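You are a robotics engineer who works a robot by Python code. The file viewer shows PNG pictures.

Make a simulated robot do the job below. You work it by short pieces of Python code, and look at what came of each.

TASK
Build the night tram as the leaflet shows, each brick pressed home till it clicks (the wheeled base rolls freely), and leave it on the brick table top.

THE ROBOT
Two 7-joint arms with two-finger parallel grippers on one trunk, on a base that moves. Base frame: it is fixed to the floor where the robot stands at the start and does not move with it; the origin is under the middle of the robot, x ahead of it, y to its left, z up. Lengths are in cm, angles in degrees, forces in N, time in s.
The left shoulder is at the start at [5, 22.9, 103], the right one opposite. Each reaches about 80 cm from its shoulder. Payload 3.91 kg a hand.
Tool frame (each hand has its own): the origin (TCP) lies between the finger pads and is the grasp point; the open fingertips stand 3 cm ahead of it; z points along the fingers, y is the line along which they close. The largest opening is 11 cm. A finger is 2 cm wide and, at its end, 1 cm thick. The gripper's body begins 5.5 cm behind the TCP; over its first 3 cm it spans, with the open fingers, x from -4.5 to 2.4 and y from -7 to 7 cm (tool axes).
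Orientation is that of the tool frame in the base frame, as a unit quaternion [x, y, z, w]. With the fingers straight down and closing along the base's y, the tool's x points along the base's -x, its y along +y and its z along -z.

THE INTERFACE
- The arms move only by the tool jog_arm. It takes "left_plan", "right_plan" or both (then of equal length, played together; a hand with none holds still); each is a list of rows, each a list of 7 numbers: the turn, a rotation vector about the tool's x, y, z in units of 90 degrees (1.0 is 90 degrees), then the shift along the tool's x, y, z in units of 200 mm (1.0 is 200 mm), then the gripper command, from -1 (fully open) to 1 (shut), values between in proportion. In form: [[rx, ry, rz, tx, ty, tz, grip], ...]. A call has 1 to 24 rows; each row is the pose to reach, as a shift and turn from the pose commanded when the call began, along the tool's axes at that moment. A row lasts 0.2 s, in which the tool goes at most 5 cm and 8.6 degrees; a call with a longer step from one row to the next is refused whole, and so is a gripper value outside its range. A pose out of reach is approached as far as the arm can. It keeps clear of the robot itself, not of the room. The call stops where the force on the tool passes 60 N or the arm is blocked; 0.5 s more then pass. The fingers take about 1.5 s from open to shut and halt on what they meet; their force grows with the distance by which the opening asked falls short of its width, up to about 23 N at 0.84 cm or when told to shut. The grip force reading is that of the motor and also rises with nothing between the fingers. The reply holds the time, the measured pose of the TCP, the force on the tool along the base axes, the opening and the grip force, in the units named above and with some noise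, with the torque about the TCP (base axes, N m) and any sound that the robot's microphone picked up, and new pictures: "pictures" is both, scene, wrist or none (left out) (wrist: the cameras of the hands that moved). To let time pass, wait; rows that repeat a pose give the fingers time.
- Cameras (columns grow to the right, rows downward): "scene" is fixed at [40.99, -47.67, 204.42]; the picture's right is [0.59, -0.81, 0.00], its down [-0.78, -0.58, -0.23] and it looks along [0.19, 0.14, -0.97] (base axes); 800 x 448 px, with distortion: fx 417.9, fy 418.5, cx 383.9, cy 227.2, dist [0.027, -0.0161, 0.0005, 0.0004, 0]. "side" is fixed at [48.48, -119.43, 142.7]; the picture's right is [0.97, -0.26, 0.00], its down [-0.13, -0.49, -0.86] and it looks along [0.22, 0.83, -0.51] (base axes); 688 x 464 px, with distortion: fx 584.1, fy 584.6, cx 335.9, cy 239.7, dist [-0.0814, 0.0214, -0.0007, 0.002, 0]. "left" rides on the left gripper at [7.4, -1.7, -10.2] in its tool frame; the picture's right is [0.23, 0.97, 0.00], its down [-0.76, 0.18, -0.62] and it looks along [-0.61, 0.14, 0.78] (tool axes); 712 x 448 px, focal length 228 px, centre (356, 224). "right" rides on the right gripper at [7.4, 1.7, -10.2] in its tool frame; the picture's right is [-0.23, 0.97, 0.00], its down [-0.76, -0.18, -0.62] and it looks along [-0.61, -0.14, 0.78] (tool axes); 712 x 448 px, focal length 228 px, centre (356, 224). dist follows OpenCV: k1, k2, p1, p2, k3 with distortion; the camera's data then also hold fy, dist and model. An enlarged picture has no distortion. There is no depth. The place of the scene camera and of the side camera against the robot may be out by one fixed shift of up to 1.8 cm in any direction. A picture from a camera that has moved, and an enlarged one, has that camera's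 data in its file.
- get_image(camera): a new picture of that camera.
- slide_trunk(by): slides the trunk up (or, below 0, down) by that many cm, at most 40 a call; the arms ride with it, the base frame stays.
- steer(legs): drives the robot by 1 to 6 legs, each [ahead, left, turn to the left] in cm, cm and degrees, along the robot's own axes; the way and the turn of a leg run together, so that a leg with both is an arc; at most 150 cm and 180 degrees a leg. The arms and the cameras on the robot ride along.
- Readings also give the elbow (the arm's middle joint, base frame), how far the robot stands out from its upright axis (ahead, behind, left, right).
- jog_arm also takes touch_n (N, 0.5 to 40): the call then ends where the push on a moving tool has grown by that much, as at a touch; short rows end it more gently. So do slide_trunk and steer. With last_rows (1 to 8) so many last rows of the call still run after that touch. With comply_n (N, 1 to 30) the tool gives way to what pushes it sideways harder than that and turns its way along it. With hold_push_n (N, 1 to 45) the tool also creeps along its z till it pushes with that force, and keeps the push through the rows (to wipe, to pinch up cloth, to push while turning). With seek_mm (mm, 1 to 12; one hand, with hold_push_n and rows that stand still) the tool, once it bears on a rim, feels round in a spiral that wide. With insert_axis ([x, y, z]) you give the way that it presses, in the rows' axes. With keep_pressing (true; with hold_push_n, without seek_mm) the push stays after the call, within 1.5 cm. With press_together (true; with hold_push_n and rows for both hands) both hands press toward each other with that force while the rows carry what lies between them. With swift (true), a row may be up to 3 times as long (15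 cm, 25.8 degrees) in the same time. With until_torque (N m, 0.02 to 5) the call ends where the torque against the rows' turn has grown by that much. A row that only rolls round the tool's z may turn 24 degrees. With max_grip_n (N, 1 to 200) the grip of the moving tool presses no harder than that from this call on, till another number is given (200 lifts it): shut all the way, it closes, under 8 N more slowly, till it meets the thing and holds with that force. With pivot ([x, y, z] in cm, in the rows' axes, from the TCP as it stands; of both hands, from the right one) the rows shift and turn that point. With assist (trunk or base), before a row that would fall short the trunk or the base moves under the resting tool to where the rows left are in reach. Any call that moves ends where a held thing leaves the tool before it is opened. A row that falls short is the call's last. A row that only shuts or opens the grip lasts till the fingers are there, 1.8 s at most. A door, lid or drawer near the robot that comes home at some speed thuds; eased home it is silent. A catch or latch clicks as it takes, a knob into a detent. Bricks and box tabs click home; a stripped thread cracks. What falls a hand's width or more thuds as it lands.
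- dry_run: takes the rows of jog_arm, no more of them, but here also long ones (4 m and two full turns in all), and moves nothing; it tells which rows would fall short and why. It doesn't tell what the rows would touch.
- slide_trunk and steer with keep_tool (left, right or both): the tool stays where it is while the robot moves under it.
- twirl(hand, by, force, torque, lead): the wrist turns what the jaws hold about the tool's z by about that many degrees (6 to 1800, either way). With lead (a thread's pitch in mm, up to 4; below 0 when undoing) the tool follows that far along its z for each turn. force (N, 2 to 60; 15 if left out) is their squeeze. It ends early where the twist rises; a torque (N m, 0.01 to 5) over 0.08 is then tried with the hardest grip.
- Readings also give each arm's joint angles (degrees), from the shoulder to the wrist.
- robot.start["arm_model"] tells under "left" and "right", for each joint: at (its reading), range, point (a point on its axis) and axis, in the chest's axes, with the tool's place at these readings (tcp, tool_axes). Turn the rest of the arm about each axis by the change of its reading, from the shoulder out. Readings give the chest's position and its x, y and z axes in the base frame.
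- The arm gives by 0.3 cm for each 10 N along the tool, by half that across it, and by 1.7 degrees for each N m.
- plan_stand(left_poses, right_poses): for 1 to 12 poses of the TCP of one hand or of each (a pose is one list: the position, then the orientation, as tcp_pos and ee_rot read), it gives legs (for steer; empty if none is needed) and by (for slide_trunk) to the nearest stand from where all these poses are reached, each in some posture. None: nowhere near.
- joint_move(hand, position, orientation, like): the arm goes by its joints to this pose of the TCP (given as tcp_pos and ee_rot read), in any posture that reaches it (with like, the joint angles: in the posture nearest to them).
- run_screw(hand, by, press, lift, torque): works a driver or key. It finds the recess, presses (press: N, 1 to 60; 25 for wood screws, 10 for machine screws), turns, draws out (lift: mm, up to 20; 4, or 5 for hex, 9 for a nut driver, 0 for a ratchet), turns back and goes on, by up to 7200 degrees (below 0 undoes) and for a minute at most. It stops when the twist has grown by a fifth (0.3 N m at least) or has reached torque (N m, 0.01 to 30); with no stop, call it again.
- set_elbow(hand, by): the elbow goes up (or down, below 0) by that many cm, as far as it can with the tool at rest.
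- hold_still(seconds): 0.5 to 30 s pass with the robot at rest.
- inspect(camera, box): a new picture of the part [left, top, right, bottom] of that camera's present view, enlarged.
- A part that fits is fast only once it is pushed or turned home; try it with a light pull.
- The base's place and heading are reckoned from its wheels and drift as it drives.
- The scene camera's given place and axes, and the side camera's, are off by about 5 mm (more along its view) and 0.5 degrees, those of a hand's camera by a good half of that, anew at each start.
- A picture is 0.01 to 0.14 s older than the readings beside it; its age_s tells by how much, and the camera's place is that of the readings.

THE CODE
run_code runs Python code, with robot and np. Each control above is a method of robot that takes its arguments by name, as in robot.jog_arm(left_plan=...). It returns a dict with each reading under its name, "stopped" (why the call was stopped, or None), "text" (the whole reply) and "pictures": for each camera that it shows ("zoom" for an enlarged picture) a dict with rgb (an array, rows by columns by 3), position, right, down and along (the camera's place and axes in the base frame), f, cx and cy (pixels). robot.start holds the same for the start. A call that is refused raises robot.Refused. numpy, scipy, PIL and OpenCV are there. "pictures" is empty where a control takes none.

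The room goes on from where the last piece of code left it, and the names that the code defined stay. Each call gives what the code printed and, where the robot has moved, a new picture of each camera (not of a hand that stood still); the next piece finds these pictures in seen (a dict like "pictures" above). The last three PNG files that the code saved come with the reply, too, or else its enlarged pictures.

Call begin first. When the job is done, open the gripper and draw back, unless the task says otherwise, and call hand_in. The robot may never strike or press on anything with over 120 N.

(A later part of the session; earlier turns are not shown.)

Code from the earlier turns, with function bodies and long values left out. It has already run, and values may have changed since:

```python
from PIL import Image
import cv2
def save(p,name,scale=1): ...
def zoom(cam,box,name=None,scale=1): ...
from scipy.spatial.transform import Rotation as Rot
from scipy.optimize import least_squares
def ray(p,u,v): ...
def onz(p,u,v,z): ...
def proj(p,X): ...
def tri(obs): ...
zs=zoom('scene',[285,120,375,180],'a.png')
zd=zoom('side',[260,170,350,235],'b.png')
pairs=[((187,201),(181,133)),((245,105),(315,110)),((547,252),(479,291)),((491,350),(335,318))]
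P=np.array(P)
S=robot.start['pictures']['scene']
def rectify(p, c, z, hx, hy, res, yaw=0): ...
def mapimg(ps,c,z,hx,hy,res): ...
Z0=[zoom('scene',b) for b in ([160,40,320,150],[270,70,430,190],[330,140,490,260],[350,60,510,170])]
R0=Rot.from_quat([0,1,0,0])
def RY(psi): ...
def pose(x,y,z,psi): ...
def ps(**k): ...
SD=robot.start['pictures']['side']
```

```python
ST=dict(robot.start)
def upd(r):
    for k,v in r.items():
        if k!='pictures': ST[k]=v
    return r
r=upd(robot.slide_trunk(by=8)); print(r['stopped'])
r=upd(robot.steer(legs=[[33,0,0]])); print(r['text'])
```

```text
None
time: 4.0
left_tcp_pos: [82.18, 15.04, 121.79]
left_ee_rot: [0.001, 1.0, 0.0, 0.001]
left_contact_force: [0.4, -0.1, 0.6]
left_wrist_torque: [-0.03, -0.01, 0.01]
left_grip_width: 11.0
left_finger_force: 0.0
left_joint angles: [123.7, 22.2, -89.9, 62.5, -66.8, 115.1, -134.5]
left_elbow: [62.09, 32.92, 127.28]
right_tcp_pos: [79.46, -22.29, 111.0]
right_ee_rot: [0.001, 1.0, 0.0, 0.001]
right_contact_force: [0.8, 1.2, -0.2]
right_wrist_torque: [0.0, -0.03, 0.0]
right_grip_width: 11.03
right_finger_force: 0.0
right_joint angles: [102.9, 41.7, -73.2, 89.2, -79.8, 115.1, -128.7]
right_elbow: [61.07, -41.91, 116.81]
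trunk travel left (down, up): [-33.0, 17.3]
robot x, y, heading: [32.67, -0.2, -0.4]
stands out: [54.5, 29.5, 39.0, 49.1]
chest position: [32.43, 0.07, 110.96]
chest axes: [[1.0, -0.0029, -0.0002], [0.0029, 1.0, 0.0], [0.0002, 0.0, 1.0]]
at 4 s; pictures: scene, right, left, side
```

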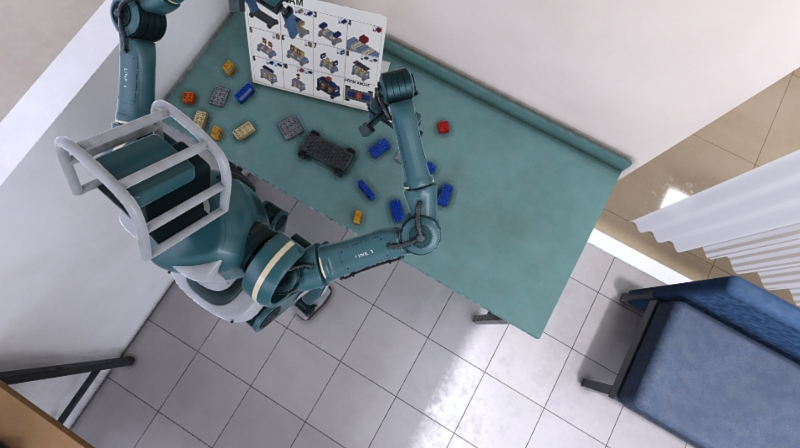

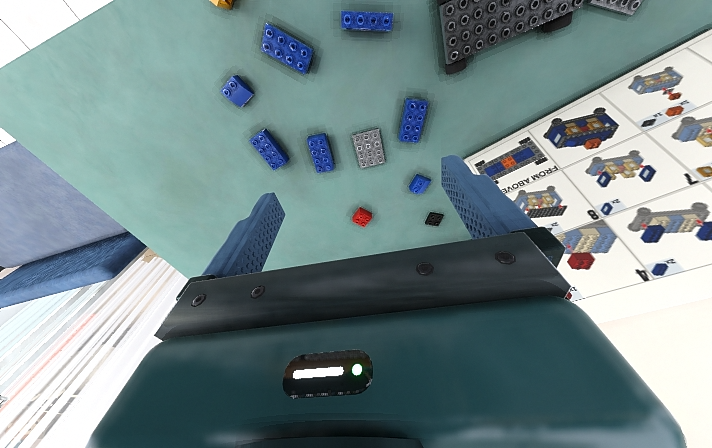

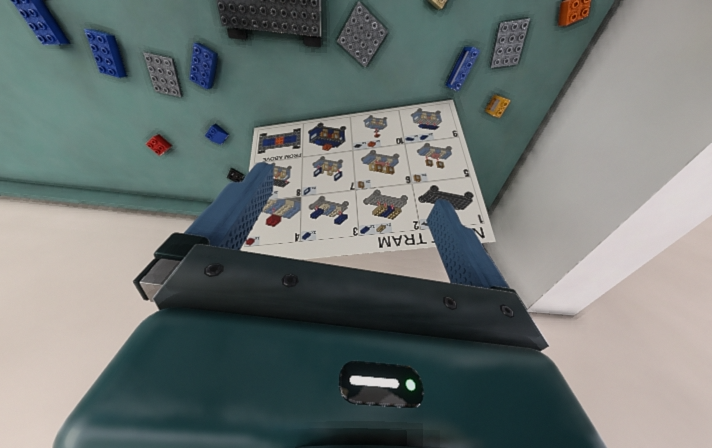

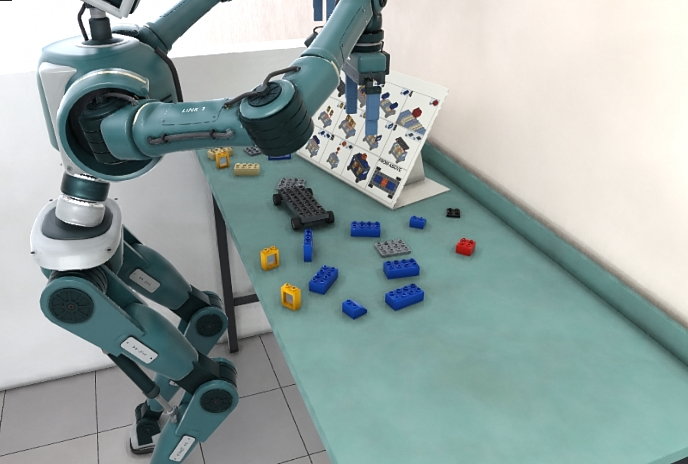

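```python
import time
GR={'left':-1.0,'right':-1.0}
def gcmd(w): return float(np.clip(1-2*w/11.0,-1,1))
def cur(h): return np.array(ST[h+'_tcp_pos'],float),Rot.from_quat(ST[h+'_ee_rot'])
def psi_of(R):
    y=R.apply([0,1,0]); return np.degrees(np.arctan2(-y[0],y[1]))
def mkrows(h,pos,R,grip=None,step=4.0,astep=7.5,turn=None,nmin=1):
    p0,Rc=cur(h)
    g=GR[h] if grip is None else grip
    d=Rc.inv().apply(np.array(pos,float)-p0)
    rv=(Rc.inv()*R).as_rotvec()
    n=max(nmin,int(np.ceil(np.linalg.norm(d)/step)),int(np.ceil(np.degrees(np.linalg.norm(rv))/astep)))
    return [list(np.degrees(rv)*k/n/90)+list(d*k/n/20)+[g] for k in range(1,n+1)]
def brief(h,r=None):
    p,R=cur(h); z=R.apply([0,0,1])
    s=f"{h} p={p} psi={psi_of(R):.2f} tilt={np.degrees(z[:2])} F={ST[h+'_contact_force']} T={ST[h+'_wrist_torque']} w={ST[h+'_grip_width']} ff={ST[h+'_finger_force']} q={ST[h+'_joint angles']}"
    if r is not None:
        if r['stopped']: s+=' STOP:'+str(r['stopped'])
        ex=[l for l in r['text'].split('\n') if not l.startswith(('time','left_','right_','trunk tr','robot x','stands','chest'))]
        if ex: s+=' | '+' / '.join(ex)
    print(s)
def jog(h,rows,quiet=False,**kw):
    rows=[[float(x) for x in r] for r in rows]
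    r=upd(robot.jog_arm(**{h+'_plan':rows},**kw)); GR[h]=rows[-1][6]
    if not quiet or r['stopped']: brief(h,r)
    return r
def move(h,pos,R=None,grip=None,step=4.0,astep=7.5,quiet=False,hold=0,**kw):
    if R is None: R=cur(h)[1]
    elif not isinstance(R,Rot): R=RY(R)
    while True:
        rows=mkrows(h,pos,R,grip,step,astep)
        if len(rows)+hold<=24: return jog(h,rows+[rows[-1]]*hold,quiet,**kw)
        r=jog(h,rows[:20],True,**kw)
        if r['stopped']: return r
def dry(h,pos,R):
    if not isinstance(R,Rot): R=RY(R)
    rows=mkrows(h,pos,R,step=8,astep=15)
    r=robot.dry_run(**{h+'_plan':[[float(x) for x in r] for r in rows]}); print(r['text'])
A=[]
for i in range(8):
    r=upd(robot.hold_still(seconds=0.5)); A.append(list(r['left_tcp_pos'])+list(r['left_ee_rot'])+list(r['right_tcp_pos']))
print(np.array(A)); print(r['left_ee_rot'],type(r['left_ee_rot']))
B=[robot.get_image(camera='left')['pictures']['left'] for i in range(4)]
for b in B: print(b['position'],b['along'].tolist())
zl=zoom('left',[240,95,500,255],'a.png',1.5)
zr=zoom('right',[460,50,712,290],'b.png',1.5)
print(robot.get_image(camera='left').keys())
```

```text
[[ 82.2    15.05  121.81    0.001   1.      0.      0.002  79.48  -22.3   111.01 ]
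 [ 82.2    15.05  121.81    0.001   1.      0.      0.002  79.48  -22.31  111.01 ]
 [ 82.2    15.05  121.81    0.001   1.      0.      0.002  79.48  -22.3   111.01 ]
 [ 82.2    15.05  121.81    0.001   1.      0.      0.002  79.48  -22.3   111.01 ]
 [ 82.2    15.05  121.81    0.001   1.      0.      0.002  79.48  -22.3   111.01 ]
 [ 82.2    15.05  121.81    0.001   1.      0.      0.002  79.48  -22.3   111.01 ]
 [ 82.2    15.05  121.81    0.001   1.      0.      0.002  79.48  -22.3   111.01 ]
 [ 82.2    15.05  121.81    0.001   1.      0.      0.002  79.48  -22.3   111.01 ]]
[0.001, 1.0, 0.0, 0.002] <class 'list'>
[ 74.67  13.15 132.  ] [0.6081, 0.1411, -0.7812]
[ 74.67  13.15 132.  ] [0.6081, 0.1411, -0.7812]
[ 74.67  13.15 132.  ] [0.6081, 0.1411, -0.7812]
[ 74.67  13.15 132.  ] [0.6081, 0.1411, -0.7812]
dict_keys(['stopped', 'text', 'taken', 'pictures'])
at 8 s; pictures: scene, side, a.png, b.png
```

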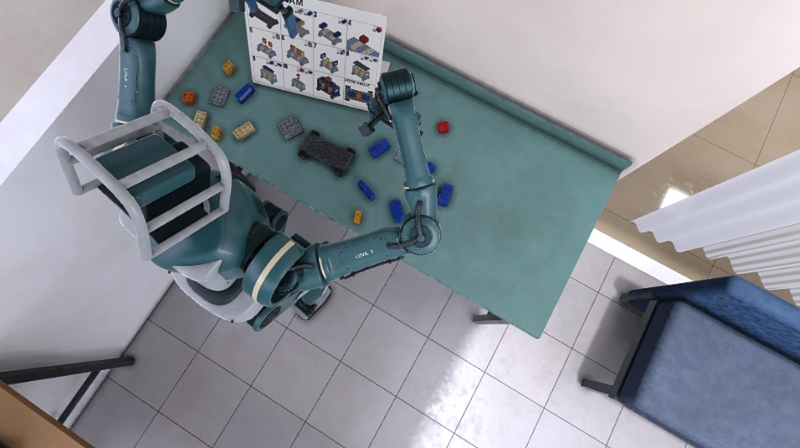

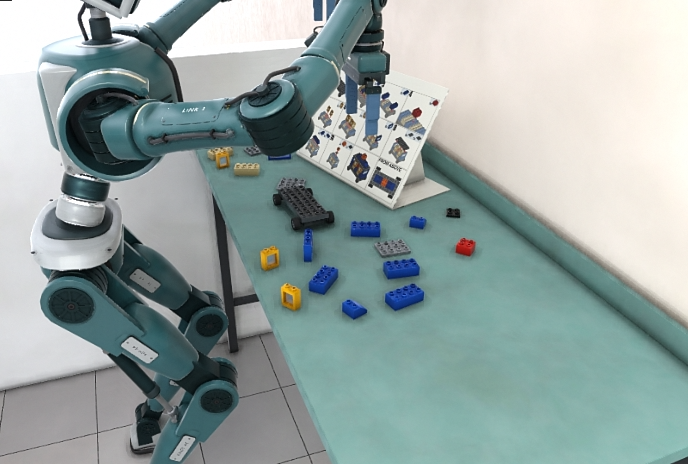

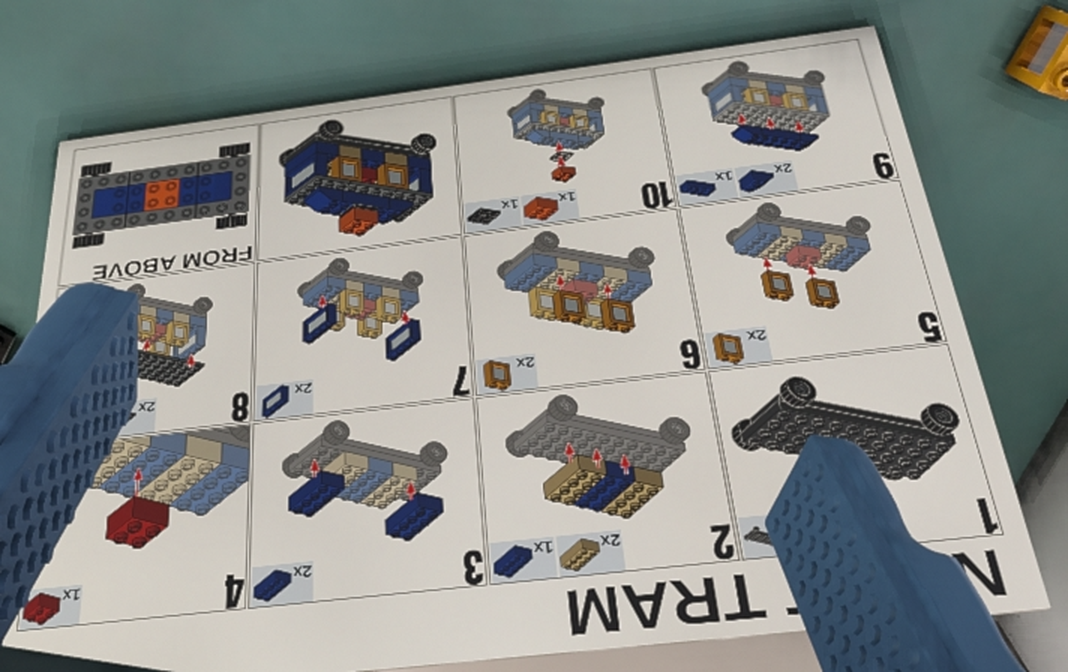

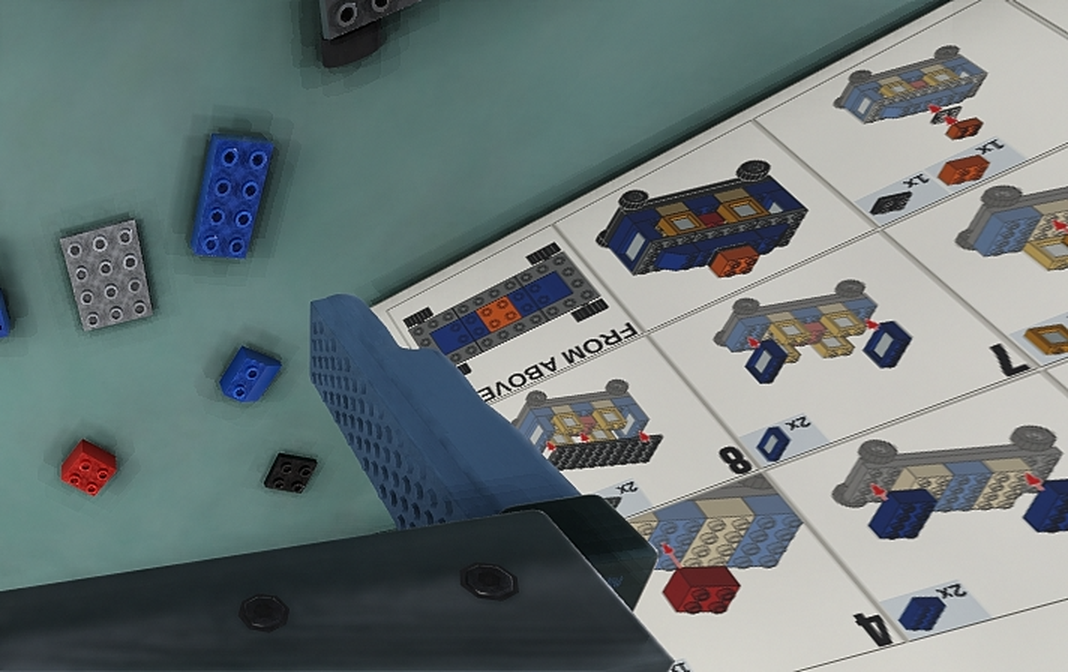

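```python
move('right',[70,-42,106],-20)
dry('left',[72,2,97],9)
move('left',[74,8,110],9)
move('left',[72,-1,96],9)
```

```text
right p=[ 70.13 -42.16 105.91] psi=-20.15 tilt=[0.378 0.165] F=[0.6, 0.1, 0.2] T=[0.02, -0.01, 0.01] w=11.03 ff=0.1 q=[110.9, 79.7, -87.4, 104.7, -80.0, 111.1, -133.1] | right joints allow a turn about the tool's z of: [300.0, -30.0]
every row is in reach
left p=[ 73.96   7.76 109.81] psi=8.72 tilt=[-0.123  0.106] F=[0.0, -0.9, -0.5] T=[-0.02, 0.04, 0.0] w=11.0 ff=0.0 q=[123.5, 26.6, -99.4, 97.0, -59.7, 92.8, -102.5] | left joints allow a turn about the tool's z of: [70.0, -300.0]
left p=[71.97 -1.3  96.27] psi=9.29 tilt=[-0.105 -0.123] F=[-0.7, 0.6, 0.4] T=[-0.01, -0.01, 0.0] w=11.0 ff=0.0 q=[112.5, 12.0, -106.8, 99.8, -69.7, 75.3, -88.6] | left joints allow a turn about the tool's z of: [80.0, -300.0]
at 13 s; pictures: scene, right, left, side
```

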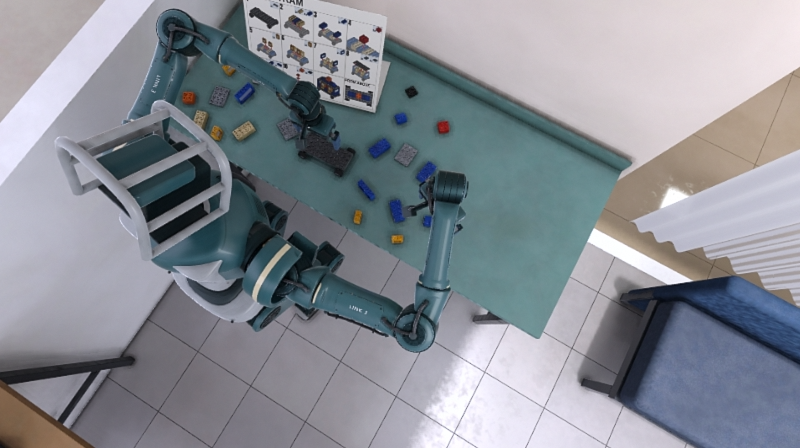

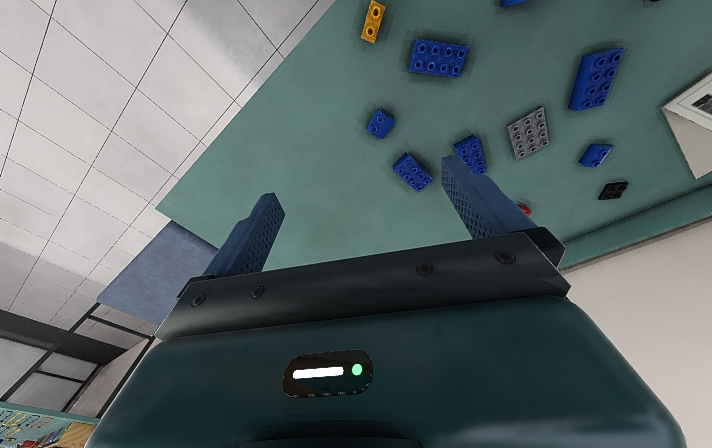

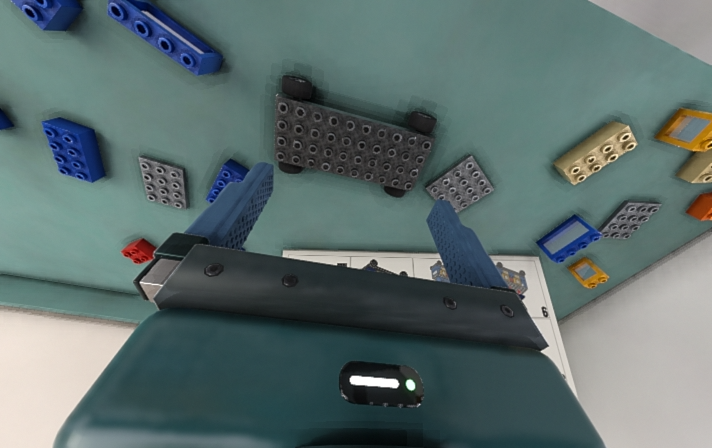

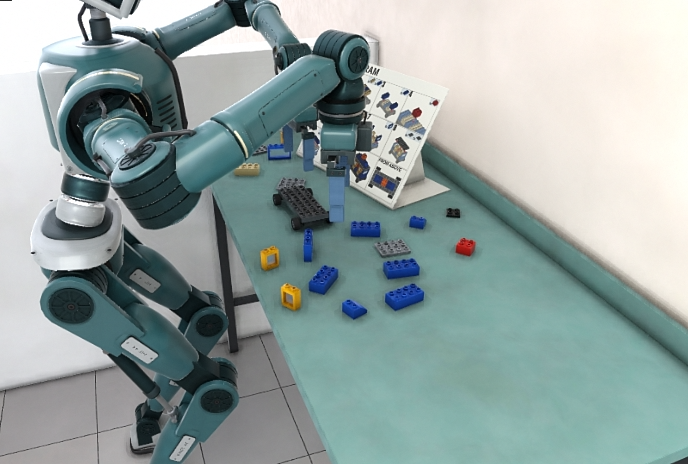

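```python
def still(h,s=0.5,quiet=False):
    r=upd(robot.hold_still(seconds=s))
    if not quiet: brief(h,r)
    return r
still('left');still('left')
move('left',[72,-1,91],9)
still('left');still('left')
z1=zoom('left',[240,70,470,215],'a.png',2)
z2=zoom('left',[300,120,418,194],'b.png',2)
print({a:b for a,b in z2.items() if a!='rgb'})
```

```text
left p=[72.01 -1.34 96.28] psi=9.29 tilt=[-0.105 -0.123] F=[-0.2, 0.2, 0.3] T=[0.02, -0.01, 0.03] w=11.0 ff=0.0 q=[112.4, 12.0, -106.8, 99.8, -69.7, 75.3, -88.7]
left p=[72.   -1.32 96.3 ] psi=9.29 tilt=[-0.105 -0.123] F=[0.1, -0.5, 0.4] T=[0.02, -0.01, 0.01] w=11.0 ff=0.0 q=[112.4, 12.1, -106.8, 99.8, -69.7, 75.3, -88.7]
left p=[72.11 -0.91 91.03] psi=8.83 tilt=[0.325 0.255] F=[-0.7, -0.6, 0.1] T=[-0.01, -0.02, -0.01] w=11.0 ff=0.1 q=[107.4, 11.3, -110.9, 100.8, -75.9, 70.5, -87.1] | left joints allow a turn about the tool's z of: [80.0, -290.0]
left p=[72.1  -0.89 91.07] psi=8.83 tilt=[0.343 0.026] F=[0.4, 0.0, -0.3] T=[-0.03, 0.02, 0.01] w=11.0 ff=0.0 q=[107.5, 11.3, -110.9, 100.9, -75.9, 70.5, -87.1]
left p=[72.1  -0.89 91.06] psi=8.83 tilt=[0.325 0.255] F=[0.6, 0.0, -0.4] T=[0.01, 0.0, -0.01] w=11.0 ff=0.0 q=[107.5, 11.4, -110.9, 100.9, -75.9, 70.5, -87.1]
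{'position': array([ 65.03,  -3.79, 101.06]), 'right': array([-0.372,  0.928, -0.001]), 'down': array([0.723, 0.291, 0.626]), 'along': array([ 0.582,  0.233, -0.779]), 'f': 1376.9, 'cx': 337.9, 'cy': 628.3, 'age_s': 0.021}
at 15 s; pictures: scene, left, side, a.png, b.png
```

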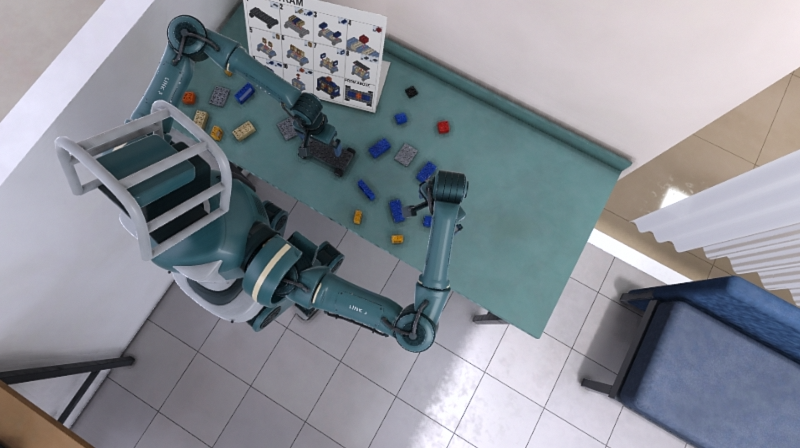

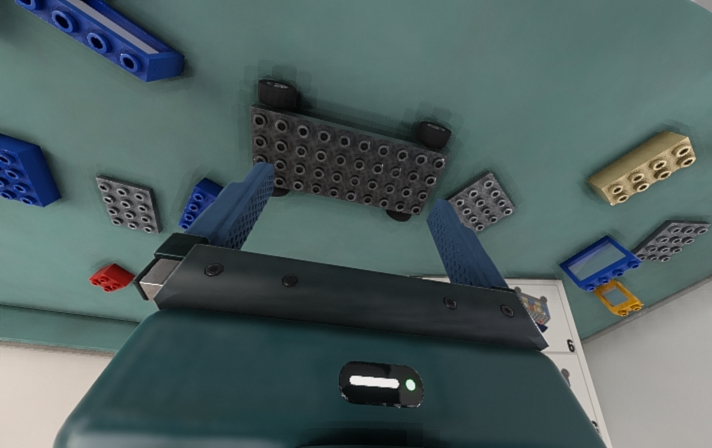

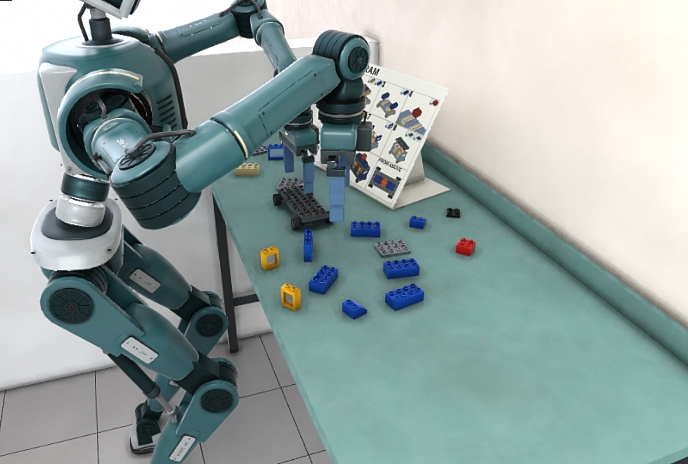

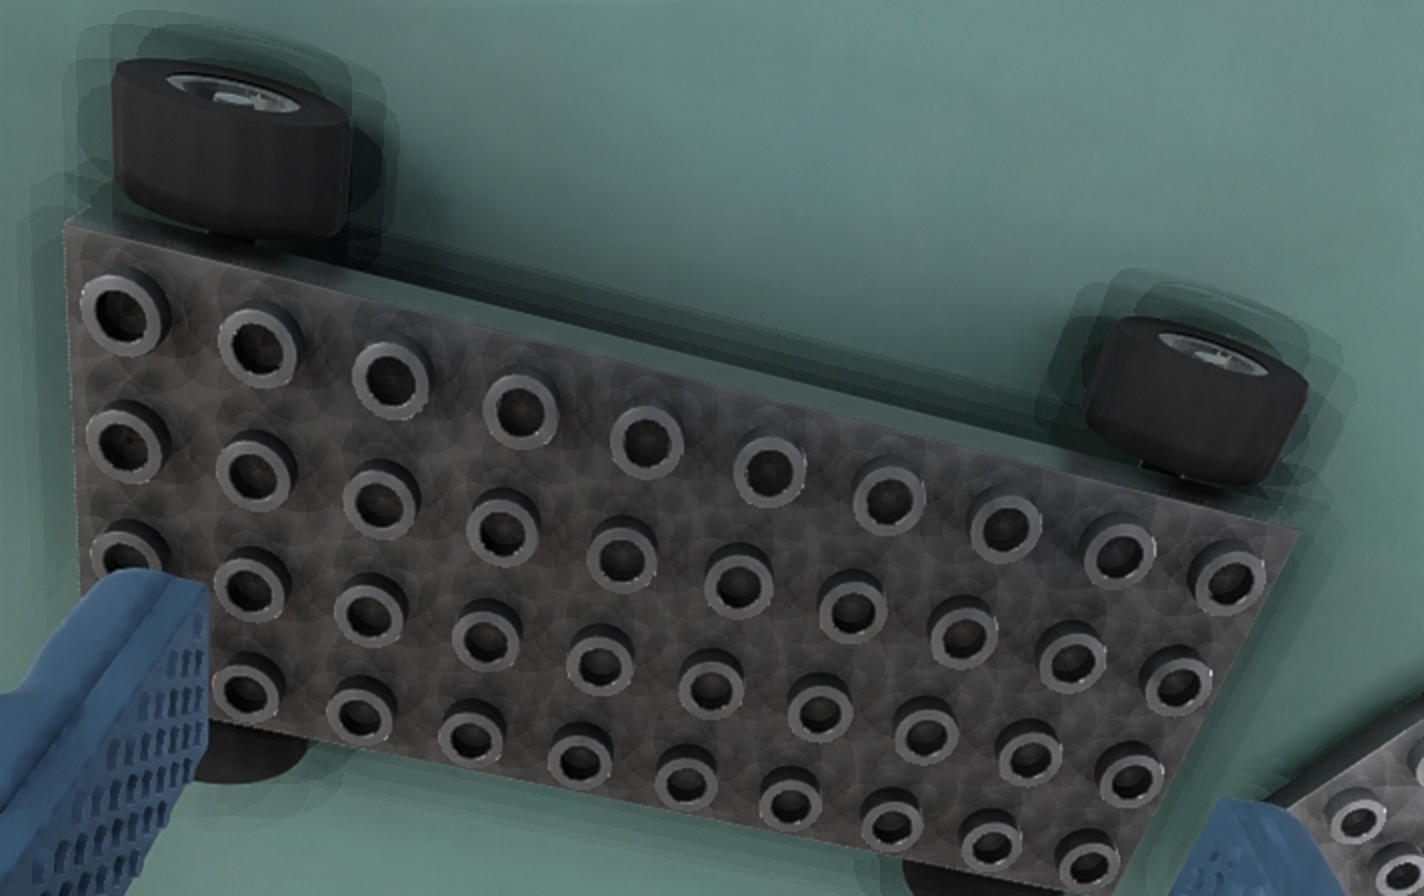

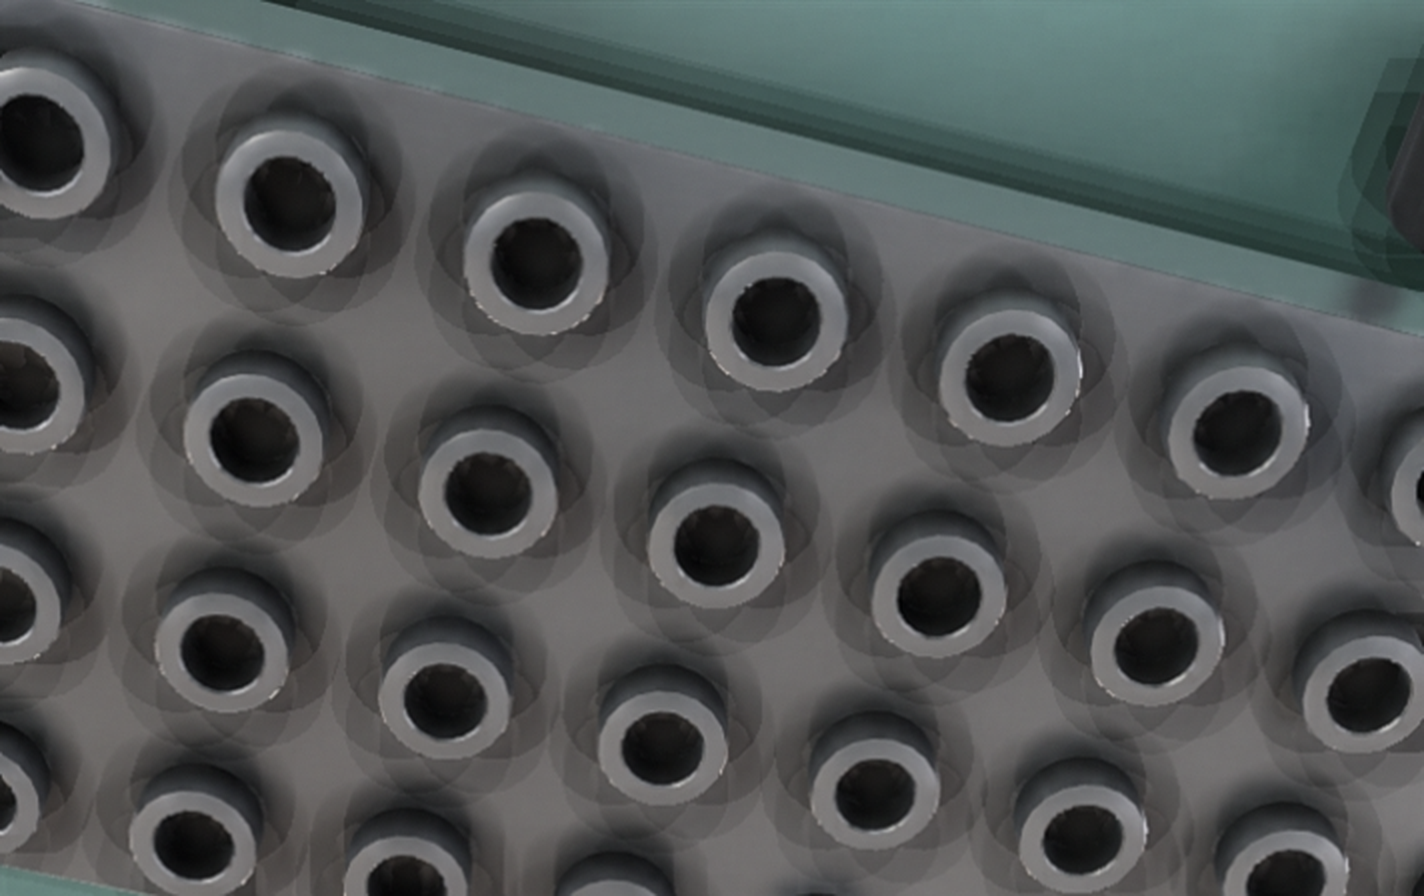

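```python
PIT=1.6
def mkT(p,R):
    T=np.eye(4);T[:3,:3]=R.as_matrix() if isinstance(R,Rot) else R;T[:3,3]=p;return T
def inv(T):
    U=np.eye(4);U[:3,:3]=T[:3,:3].T;U[:3,3]=-T[:3,:3].T@T[:3,3];return U
def app(T,X): return np.asarray(X,float)@T[:3,:3].T+T[:3,3]
def dT(v): return mkT(v[:3],Rot.from_rotvec(np.radians(v[3:6])))
def vT(T): return np.r_[T[:3,3],np.degrees(Rot.from_matrix(T[:3,:3]).as_rotvec())]
def TZ(x,y,z,yaw=0): return mkT([x,y,z],Rot.from_euler('z',yaw,degrees=True))
def orth(M):
    u,s,vt=np.linalg.svd(M);return u@vt
def camT(p): return mkT(p['position'],orth(np.stack([p['right'],p['down'],p['along']],1)))
CAMN={'left':mkT([7.4,-1.7,-10.2],orth(np.array([[0.227,0.974,0],[-0.761,0.178,-0.624],[-0.608,0.141,0.781]]).T)),
      'right':mkT([7.4,1.7,-10.2],orth(np.array([[-0.227,0.974,0],[-0.761,-0.178,-0.624],[-0.608,-0.141,0.781]]).T))}
def pc(p,X):  # camera-frame points -> pixels
    return np.stack([p['cx']+p['f']*X[...,0]/X[...,2],p['cy']+p['f']*X[...,1]/X[...,2]],-1)
def grid(nx,ny,z=0,cx=0,cy=0): return np.array([[cx+(i-(nx-1)/2)*PIT,cy+(j-(ny-1)/2)*PIT,z] for i in range(nx) for j in range(ny)],float)
def gray(p):
    if 'g' not in p:
        a=p['rgb'].astype(np.float32); p['g']=0.5*a.max(2)+0.5*a.mean(2)
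    return p['g']
def samp(p,Tc,X,img=None):
    uv=pc(p,app(Tc,X.reshape(-1,3))).reshape(X.shape[:-1]+(2,)).astype(np.float32)
    return cv2.remap(gray(p) if img is None else img,uv[...,0],uv[...,1],cv2.INTER_LINEAR)
RI,RO=0.295,0.475
def ringresp(p,Tc,c,hx,hy,res=30):
    a=np.arange(-int((hx+.5)*res),int((hx+.5)*res)+1)/res; b=np.arange(-int((hy+.5)*res),int((hy+.5)*res)+1)/res
    A,B=np.meshgrid(a,b,indexing='ij')
    I=samp(p,Tc,np.stack([c[0]+A,c[1]+B,np.full_like(A,c[2])],-1))
    k=int(.5*res); t=np.arange(-k,k+1)/res; rr=np.hypot(*np.meshgrid(t,t))
    M=(rr<RO-0.02).astype(np.float32); T=np.clip((rr-RI)*res+.5,0,1).astype(np.float32)
    T=(T-(T*M).sum()/M.sum())*M; T/=np.linalg.norm(T)
    n=cv2.matchTemplate(I,T,cv2.TM_CCORR); s1=cv2.matchTemplate(I,M,cv2.TM_CCORR); s2=cv2.matchTemplate(I*I,M,cv2.TM_CCORR)
    return n/np.sqrt(np.maximum(s2-s1*s1/M.sum(),0)+M.sum()*6),a[k:-k],b[k:-k]
def ringfit(p,Tc,c):
    th=np.linspace(0,2*np.pi,48,endpoint=False); U=np.stack([np.cos(th),np.sin(th)],1)
    c=np.array(c,float); rs=np.arange(0.17,0.62,0.01)
    from scipy.ndimage import gaussian_filter1d
    for it in range(2):
        X=np.zeros((48,len(rs),3));X[...,:2]=c[:2]+U[:,None,:]*rs[None,:,None];X[...,2]=c[2]
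        G=gaussian_filter1d(samp(p,Tc,X),1.5,axis=1,order=1)
        rows=[];
        for kk,(r0,sg) in enumerate(((RI,1),(RO,-1))):
            idx=np.where(abs(rs-r0)<=0.075)[0]; g=sg*G[:,idx]; j=g.argmax(1)
            for a in range(48):
                if 0<j[a]<len(idx)-1 and g[a,j[a]]>0.3:
                    y0,y1,y2=g[a,j[a]-1:j[a]+2]; r=rs[idx[j[a]]]+0.01*0.5*(y0-y2)/(y0-2*y1+y2-1e-9)
                    rows.append([U[a,0],U[a,1],kk==0,kk==1,r,1.0 if kk==0 else WOUT])
        if len(rows)<20: return None
        rows=np.array(rows,float); w=rows[:,5].copy()
        for k in range(6):
            s=np.linalg.lstsq(rows[:,:4]*w[:,None],rows[:,4]*w,rcond=None)[0]; e=rows[:,4]-rows[:,:4]@s
            w=rows[:,5]/np.sqrt(1+(e/0.012)**2)
        c[:2]+=s[:2]
    inl=(abs(e)<0.025)
    return c,s[2],s[3],(inl&(rows[:,2]>0)).sum()/48,(inl&(rows[:,3]>0)).sum()/48
WOUT=0.5
def detect(pics,Tc,studs,search=0.3,thr=0.55,minin=0.6):
    obs=[]
    for i,s in enumerate(studs):
        Xc=app(Tc,s)
        if Xc[2]<3: continue
        best=None
        for p in pics:
            uv=pc(p,app(Tc,s+np.array([[.5,0,0],[-.5,0,0],[0,.5,0],[0,-.5,0]])));H,W=p['rgb'].shape[:2]
            if uv.min()<0 or uv[:,0].max()>W-1 or uv[:,1].max()>H-1: continue
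            if best is None or p['f']>best['f']: best=p
        if best is None: continue
        p=best
        Rr,a,b=ringresp(p,Tc,s,search,search)
        k=np.unravel_index(Rr.argmax(),Rr.shape)
        if Rr[k]<thr: continue
        f=ringfit(p,Tc,s+[a[k[0]],b[k[1]],0])
        if f is None or f[3]<minin or abs(f[1]-RI)>0.05: continue
        Xc=app(Tc,f[0]); obs.append(dict(i=i,X=s,n=Xc[:2]/Xc[2],q=Rr[k],ri=f[1],ro=f[2],fi=f[3],fo=f[4]))
    return obs
def pnp(obs,Tc,prior=None,sig=None):
    X=np.array([o['X'] for o in obs]);n=np.array([o['n'] for o in obs]);D=np.linalg.norm(app(Tc,X),axis=1)[:,None]
    def res(v):
        T=Tc@dT(v);Y=app(T,X);e=((Y[:,:2]/Y[:,2:]-n)*Y[:,2:]).ravel()/0.008
        if prior is not None: e=np.r_[e,vT(inv(prior)@T)/np.array(sig)]
        return e
    s=least_squares(res,np.zeros(6),loss='soft_l1',f_scale=1.5)
    e=res(s.x)[:2*len(obs)].reshape(-1,2)*0.008
    return Tc@dT(s.x),np.linalg.norm(e,axis=1)
def coarse(p,Tc,studs,rng=1.5,yaws=(0,)):
    best=(-9,)
    hx=abs(studs[:,0]).max()+rng+1.0;hy=abs(studs[:,1]).max()+rng+1.0;res=16
    for z in [studs[0,2]]:
      for yw in yaws:
        T=Tc@TZ(0,0,0,yw)
        Rr,a,b=ringresp(p,T,[0,0,z],hx,hy,res); Rr=cv2.dilate(np.clip(Rr,0,1)**2,np.ones((3,3)))
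        m=int(rng*res);i0=len(a)//2;j0=len(b)//2;Sx=0
        for s in studs:
            i=i0+int(round(s[0]*res));j=j0+int(round(s[1]*res));Sx=Sx+Rr[i-m:i+m+1,j-m:j+m+1]
        Sx=cv2.GaussianBlur(Sx,(0,0),1.0)
        k=np.unravel_index(Sx.argmax(),Sx.shape)
        if Sx[k]/len(studs)>best[0]: best=(Sx[k]/len(studs),T@TZ((k[0]-m)/res,(k[1]-m)/res,0))
    return best
def fit(pics,Tc,studs,search=0.4,prior=None,sig=None,**k):
    obs=[];e=None
    for it,se in enumerate((search,0.2,0.1)):
        obs=detect(pics,Tc,studs,se,**k)
        if len(obs)<(2 if prior is not None else 4): return None,obs,None
        Tc,e=pnp(obs,Tc,prior,sig)
        if it==2 and (e>0.05).any() and (e<=0.05).sum()>=4:
            obs=[o for o,x in zip(obs,e) if x<=0.05]; Tc,e=pnp(obs,Tc,prior,sig)
    return Tc,obs,e
def overlay(p,items,name,scale=1.5):
    im=cv2.resize(p['rgb'],None,fx=scale,fy=scale,interpolation=cv2.INTER_CUBIC)
    th=np.linspace(0,2*np.pi,24)
    for Tc,studs,obs,col in items:
        if Tc is None: continue
        got={o['i'] for o in obs} if obs is not None else set()
        for i,s in enumerate(studs):
            c=s+np.stack([RI*np.cos(th),RI*np.sin(th),0*th],1)
            uv=(pc(p,app(Tc,c))+.5)*scale-.5
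            cv2.polylines(im,[np.round(uv*16).astype(np.int32)],False,col if i in got else (255,0,255),1,cv2.LINE_AA,4)
    if name: Image.fromarray(im).save(name)
    return im
BS=grid(4,10)
Tb=TZ(72.9,-1.1,82.8,9)
sc,Tc=coarse(z1,inv(camT(z1))@Tb,BS,2.5,(-2,0,2));print(sc,vT(camT(z1)@Tc))
Tc,obs,e=fit([z1],Tc,BS);print(len(obs),e.mean(),vT(camT(z1)@Tc),np.mean([[o['q'],o['ri'],o['ro'],o['fi'],o['fo']] for o in obs],0))
Tc2,obs2,e=fit([z2],Tc,BS);print(len(obs2),e.mean(),vT(camT(z1)@Tc2),np.mean([[o['q'],o['ri'],o['ro'],o['fi'],o['fo']] for o in obs2],0))
overlay(z1,[(Tc,BS,obs,(0,255,0))],'a.png');
```

```text
0.48761505 [73.547 -1.187 82.8   -0.    -0.     9.   ]
39 0.0018980044901195786 [73.318 -1.236 83.211 -0.058  0.061  8.288] [0.944 0.296 0.463 0.988 0.962]
14 0.0008131134656503665 [73.322 -1.228 83.219  0.012 -0.106  8.287] [0.982 0.295 0.463 1.    0.993]
at 15 s; pictures: a.png
```

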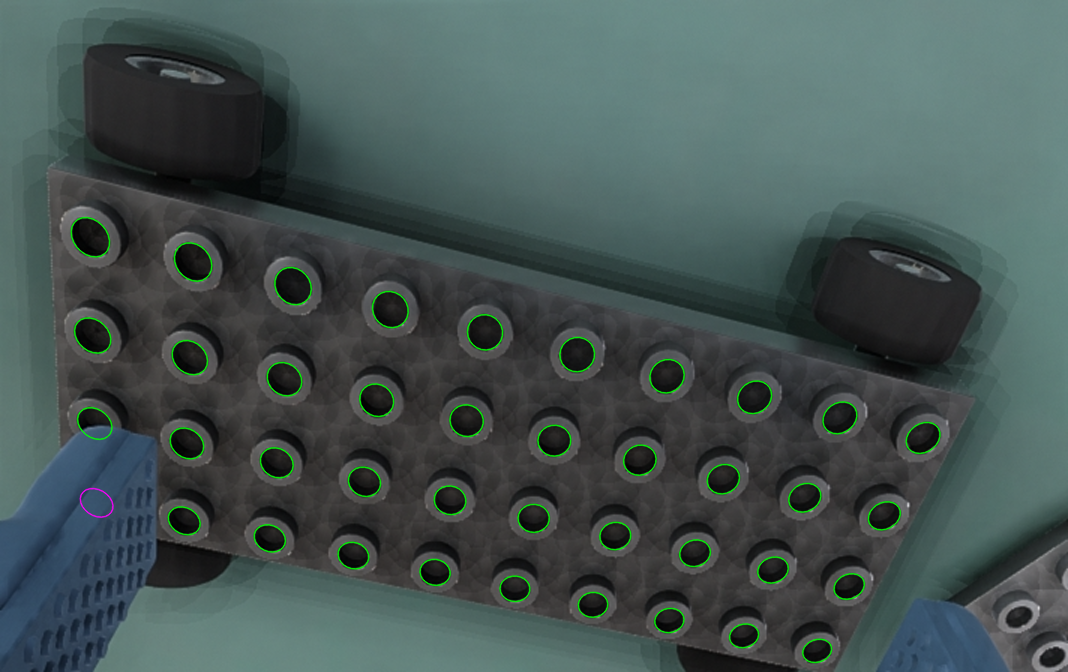

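```python
RO=0.465
def measT(h): return mkT(ST[h+'_tcp_pos'],Rot.from_quat(ST[h+'_ee_rot']))
CMD={h:measT(h) for h in ('left','right')}; RAW={h:measT(h) for h in CMD}
CAM={h:CAMN[h].copy() for h in CAMN}
def cur(h): return CMD[h][:3,3].copy(),Rot.from_matrix(CMD[h][:3,:3])
def rowT(r): return mkT(np.array(r[3:6])*20,Rot.from_rotvec(np.radians(np.array(r[:3])*90)))
def brief(h,r=None):
    M=measT(h);p=M[:3,3];R=Rot.from_matrix(M[:3,:3]); z=R.apply([0,0,1])
    s=f"{h} p={p} psi={psi_of(R):.1f} tilt={np.degrees(z[:2]).round(1)} F={ST[h+'_contact_force']} T={ST[h+'_wrist_torque']} w={ST[h+'_grip_width']} ff={ST[h+'_finger_force']} q={np.round(ST[h+'_joint angles']).astype(int).tolist()}"
    if r is not None:
        if r['stopped']: s+=' STOP:'+str(r['stopped'])
        ex=[l for l in r['text'].split('\n') if not l.startswith(('time','left_','right_','trunk tr','robot x','stands','chest','left joints allow','right joints allow'))]
        if ex: s+=' | '+' / '.join(ex)
    print(s)
def jog(h,rows,quiet=False,**kw):
    rows=[[float(x) for x in r] for r in rows]
    r=upd(robot.jog_arm(**{h+'_plan':rows},**kw)); GR[h]=rows[-1][6]
    M=measT(h)
    if r['stopped'] or 'hold_push_n' in kw or 'comply_n' in kw or 'assist' in kw: CMD[h]=M; RAW[h]=M
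    else:
        CMD[h]=CMD[h]@rowT(rows[-1]); RAW[h]=RAW[h]@rowT(rows[-1])
        e=vT(inv(CMD[h])@M)
        if np.linalg.norm(e[:3])>1.0 or np.linalg.norm(e[3:])>3: print('!! off command by',e); CMD[h]=M; r['off']=True
        elif np.linalg.norm(ST[h+'_contact_force'])<3: CMD[h]=CMD[h]@dT(e*0.25)
    if not quiet or r['stopped']: brief(h,r)
    return r
def boxfor(h,Xc,margin=6,W=712,H=448):
    uv=pc(dict(f=228.2,cx=356,cy=224),Xc)
    l,t=uv.min(0)-margin;r_,b=uv.max(0)+margin
    l,t,r_,b=max(l,0),max(t,0),min(r_,W),min(b,H)
    return [int(l),int(t),int(np.ceil(r_)),int(np.ceil(b))]
def shot(h,Tc,studs,pad=1.2):
    X=np.vstack([studs+d for d in ([pad,pad,0],[-pad,pad,0],[pad,-pad,0],[-pad,-pad,0])])
    b=boxfor(h,app(Tc,X)); b[3]=min(b[3],300); b[1]=min(b[1],b[3]-40)
    return zoom(h,b)
def seebase(h,Tw,studs=BS,rng=0.7,yaws=(0,),name=None):
    Tc=inv(CMD[h]@CAM[h])@Tw
    p=shot(h,Tc,studs,pad=0.7+rng)
    sc,Tc=coarse(p,Tc,studs,rng,yaws)
    Tc,obs,e=fit([p],Tc,studs)
    if name: overlay(p,[(Tc,studs,obs,(0,255,0))],name)
    return Tc,obs,e
Tb=TZ(73.32,-1.23,83.21,8.29)
CAL={'left':[],'right':[]}
def calview(h,pos,R):
    r=move(h,pos,R,quiet=True,hold=1)
    assert not r['stopped']
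    Tc,obs,e=seebase(h,Tb,rng=1.2)
    CAL[h].append((measT(h),RAW[h].copy(),Tc))
    print(len(obs),round(e.mean(),4),vT(measT(h)@CAMN[h]@Tc),vT(RAW[h]@CAMN[h]@Tc))
def RT(psi,rx=0,ry=0): return RY(psi)*Rot.from_rotvec([rx,ry,0],degrees=True)
for pos,R in [([73,-1,90],RT(9)),([73,-1,90],RT(-40)),([73,-1,92],RT(20,0,15)),([73,-1,90],RT(55)),([73,-1,90],RT(98)),([73,3,89],RT(98)),([73,-5,89],RT(98)),([73,-1,91],RT(98,15,0)),([73,-1,91],RT(98,-12,0)),([73,-1,91],RT(98,0,-15)),([73,-1,90],RT(145)),([73,-1,90],RT(188)),([73,-1,95],RT(150)),([73,-1,94],RT(98))]:
    calview('left',pos,R)
brief('left')
```

```text
39 0.0023 [73.197 -1.178 83.197 -0.015  0.027  8.372] [73.313 -1.3   83.387  0.216 -0.316  8.082]
39 0.0043 [73.239 -1.575 83.115 -0.005 -0.048  8.284] [73.424 -1.822 83.341  0.157 -0.181  8.345]
39 0.0025 [73.097 -1.134 83.011  0.026 -0.109  8.409] [73.205 -1.152 83.253  0.262 -0.478  8.143]
40 0.004 [72.994 -0.827 83.249  0.015 -0.072  8.381] [73.12  -0.981 83.25   0.348 -0.146  8.259]
40 0.004 [72.426 -0.851 83.147  0.232 -0.076  8.381] [72.527 -1.018 83.324  0.326 -0.138  8.09 ]
34 0.0029 [72.408 -0.794 83.211  0.185 -0.02   8.296] [72.6   -1.004 83.338  0.34  -0.142  8.281]
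36 0.0036 [72.52  -0.844 83.131  0.179 -0.062  8.304] [72.588 -0.939 83.421  0.333 -0.185  8.323]
40 0.0043 [72.601 -0.851 83.215  0.13  -0.064  8.272] [72.711 -1.028 83.314  0.324 -0.523  8.423]
40 0.0037 [72.366 -0.751 83.284  0.171 -0.239  8.327] [72.533 -0.897 83.442  0.723 -0.409  8.352]
39 0.0029 [72.42  -0.665 83.428  0.189 -0.036  8.327] [72.642 -0.933 83.636  0.304 -0.311  8.212]
40 0.0031 [72.086 -1.192 83.044  0.198 -0.075  8.353] [72.261 -1.358 83.364  0.274 -0.356  8.229]
28 0.0021 [73.71  -1.481 83.248  0.071  0.071  8.245] [73.897 -1.661 83.476  0.258 -0.276  8.276]
30 0.0026 [73.641 -1.01  83.267  0.032 -0.053  8.274] [73.807 -1.195 83.389  0.366 -0.243  8.144]
40 0.0044 [72.467 -0.77  83.098 -0.094 -0.114  8.149] [72.642 -1.021 83.376  0.374 -0.277  8.062]
left p=[72.97 -0.88 93.91] psi=98.0 tilt=[ 0.1 -0.2] F=[0.4, -0.4, 0.0] T=[0.02, -0.01, 0.03] w=11.0 ff=0.1 q=[118, 8, -118, 99, -64, 66, -4]
at 37 s; pictures: scene, left, side, 081_zoom.png, 083_zoom.png, 085_zoom.png
```

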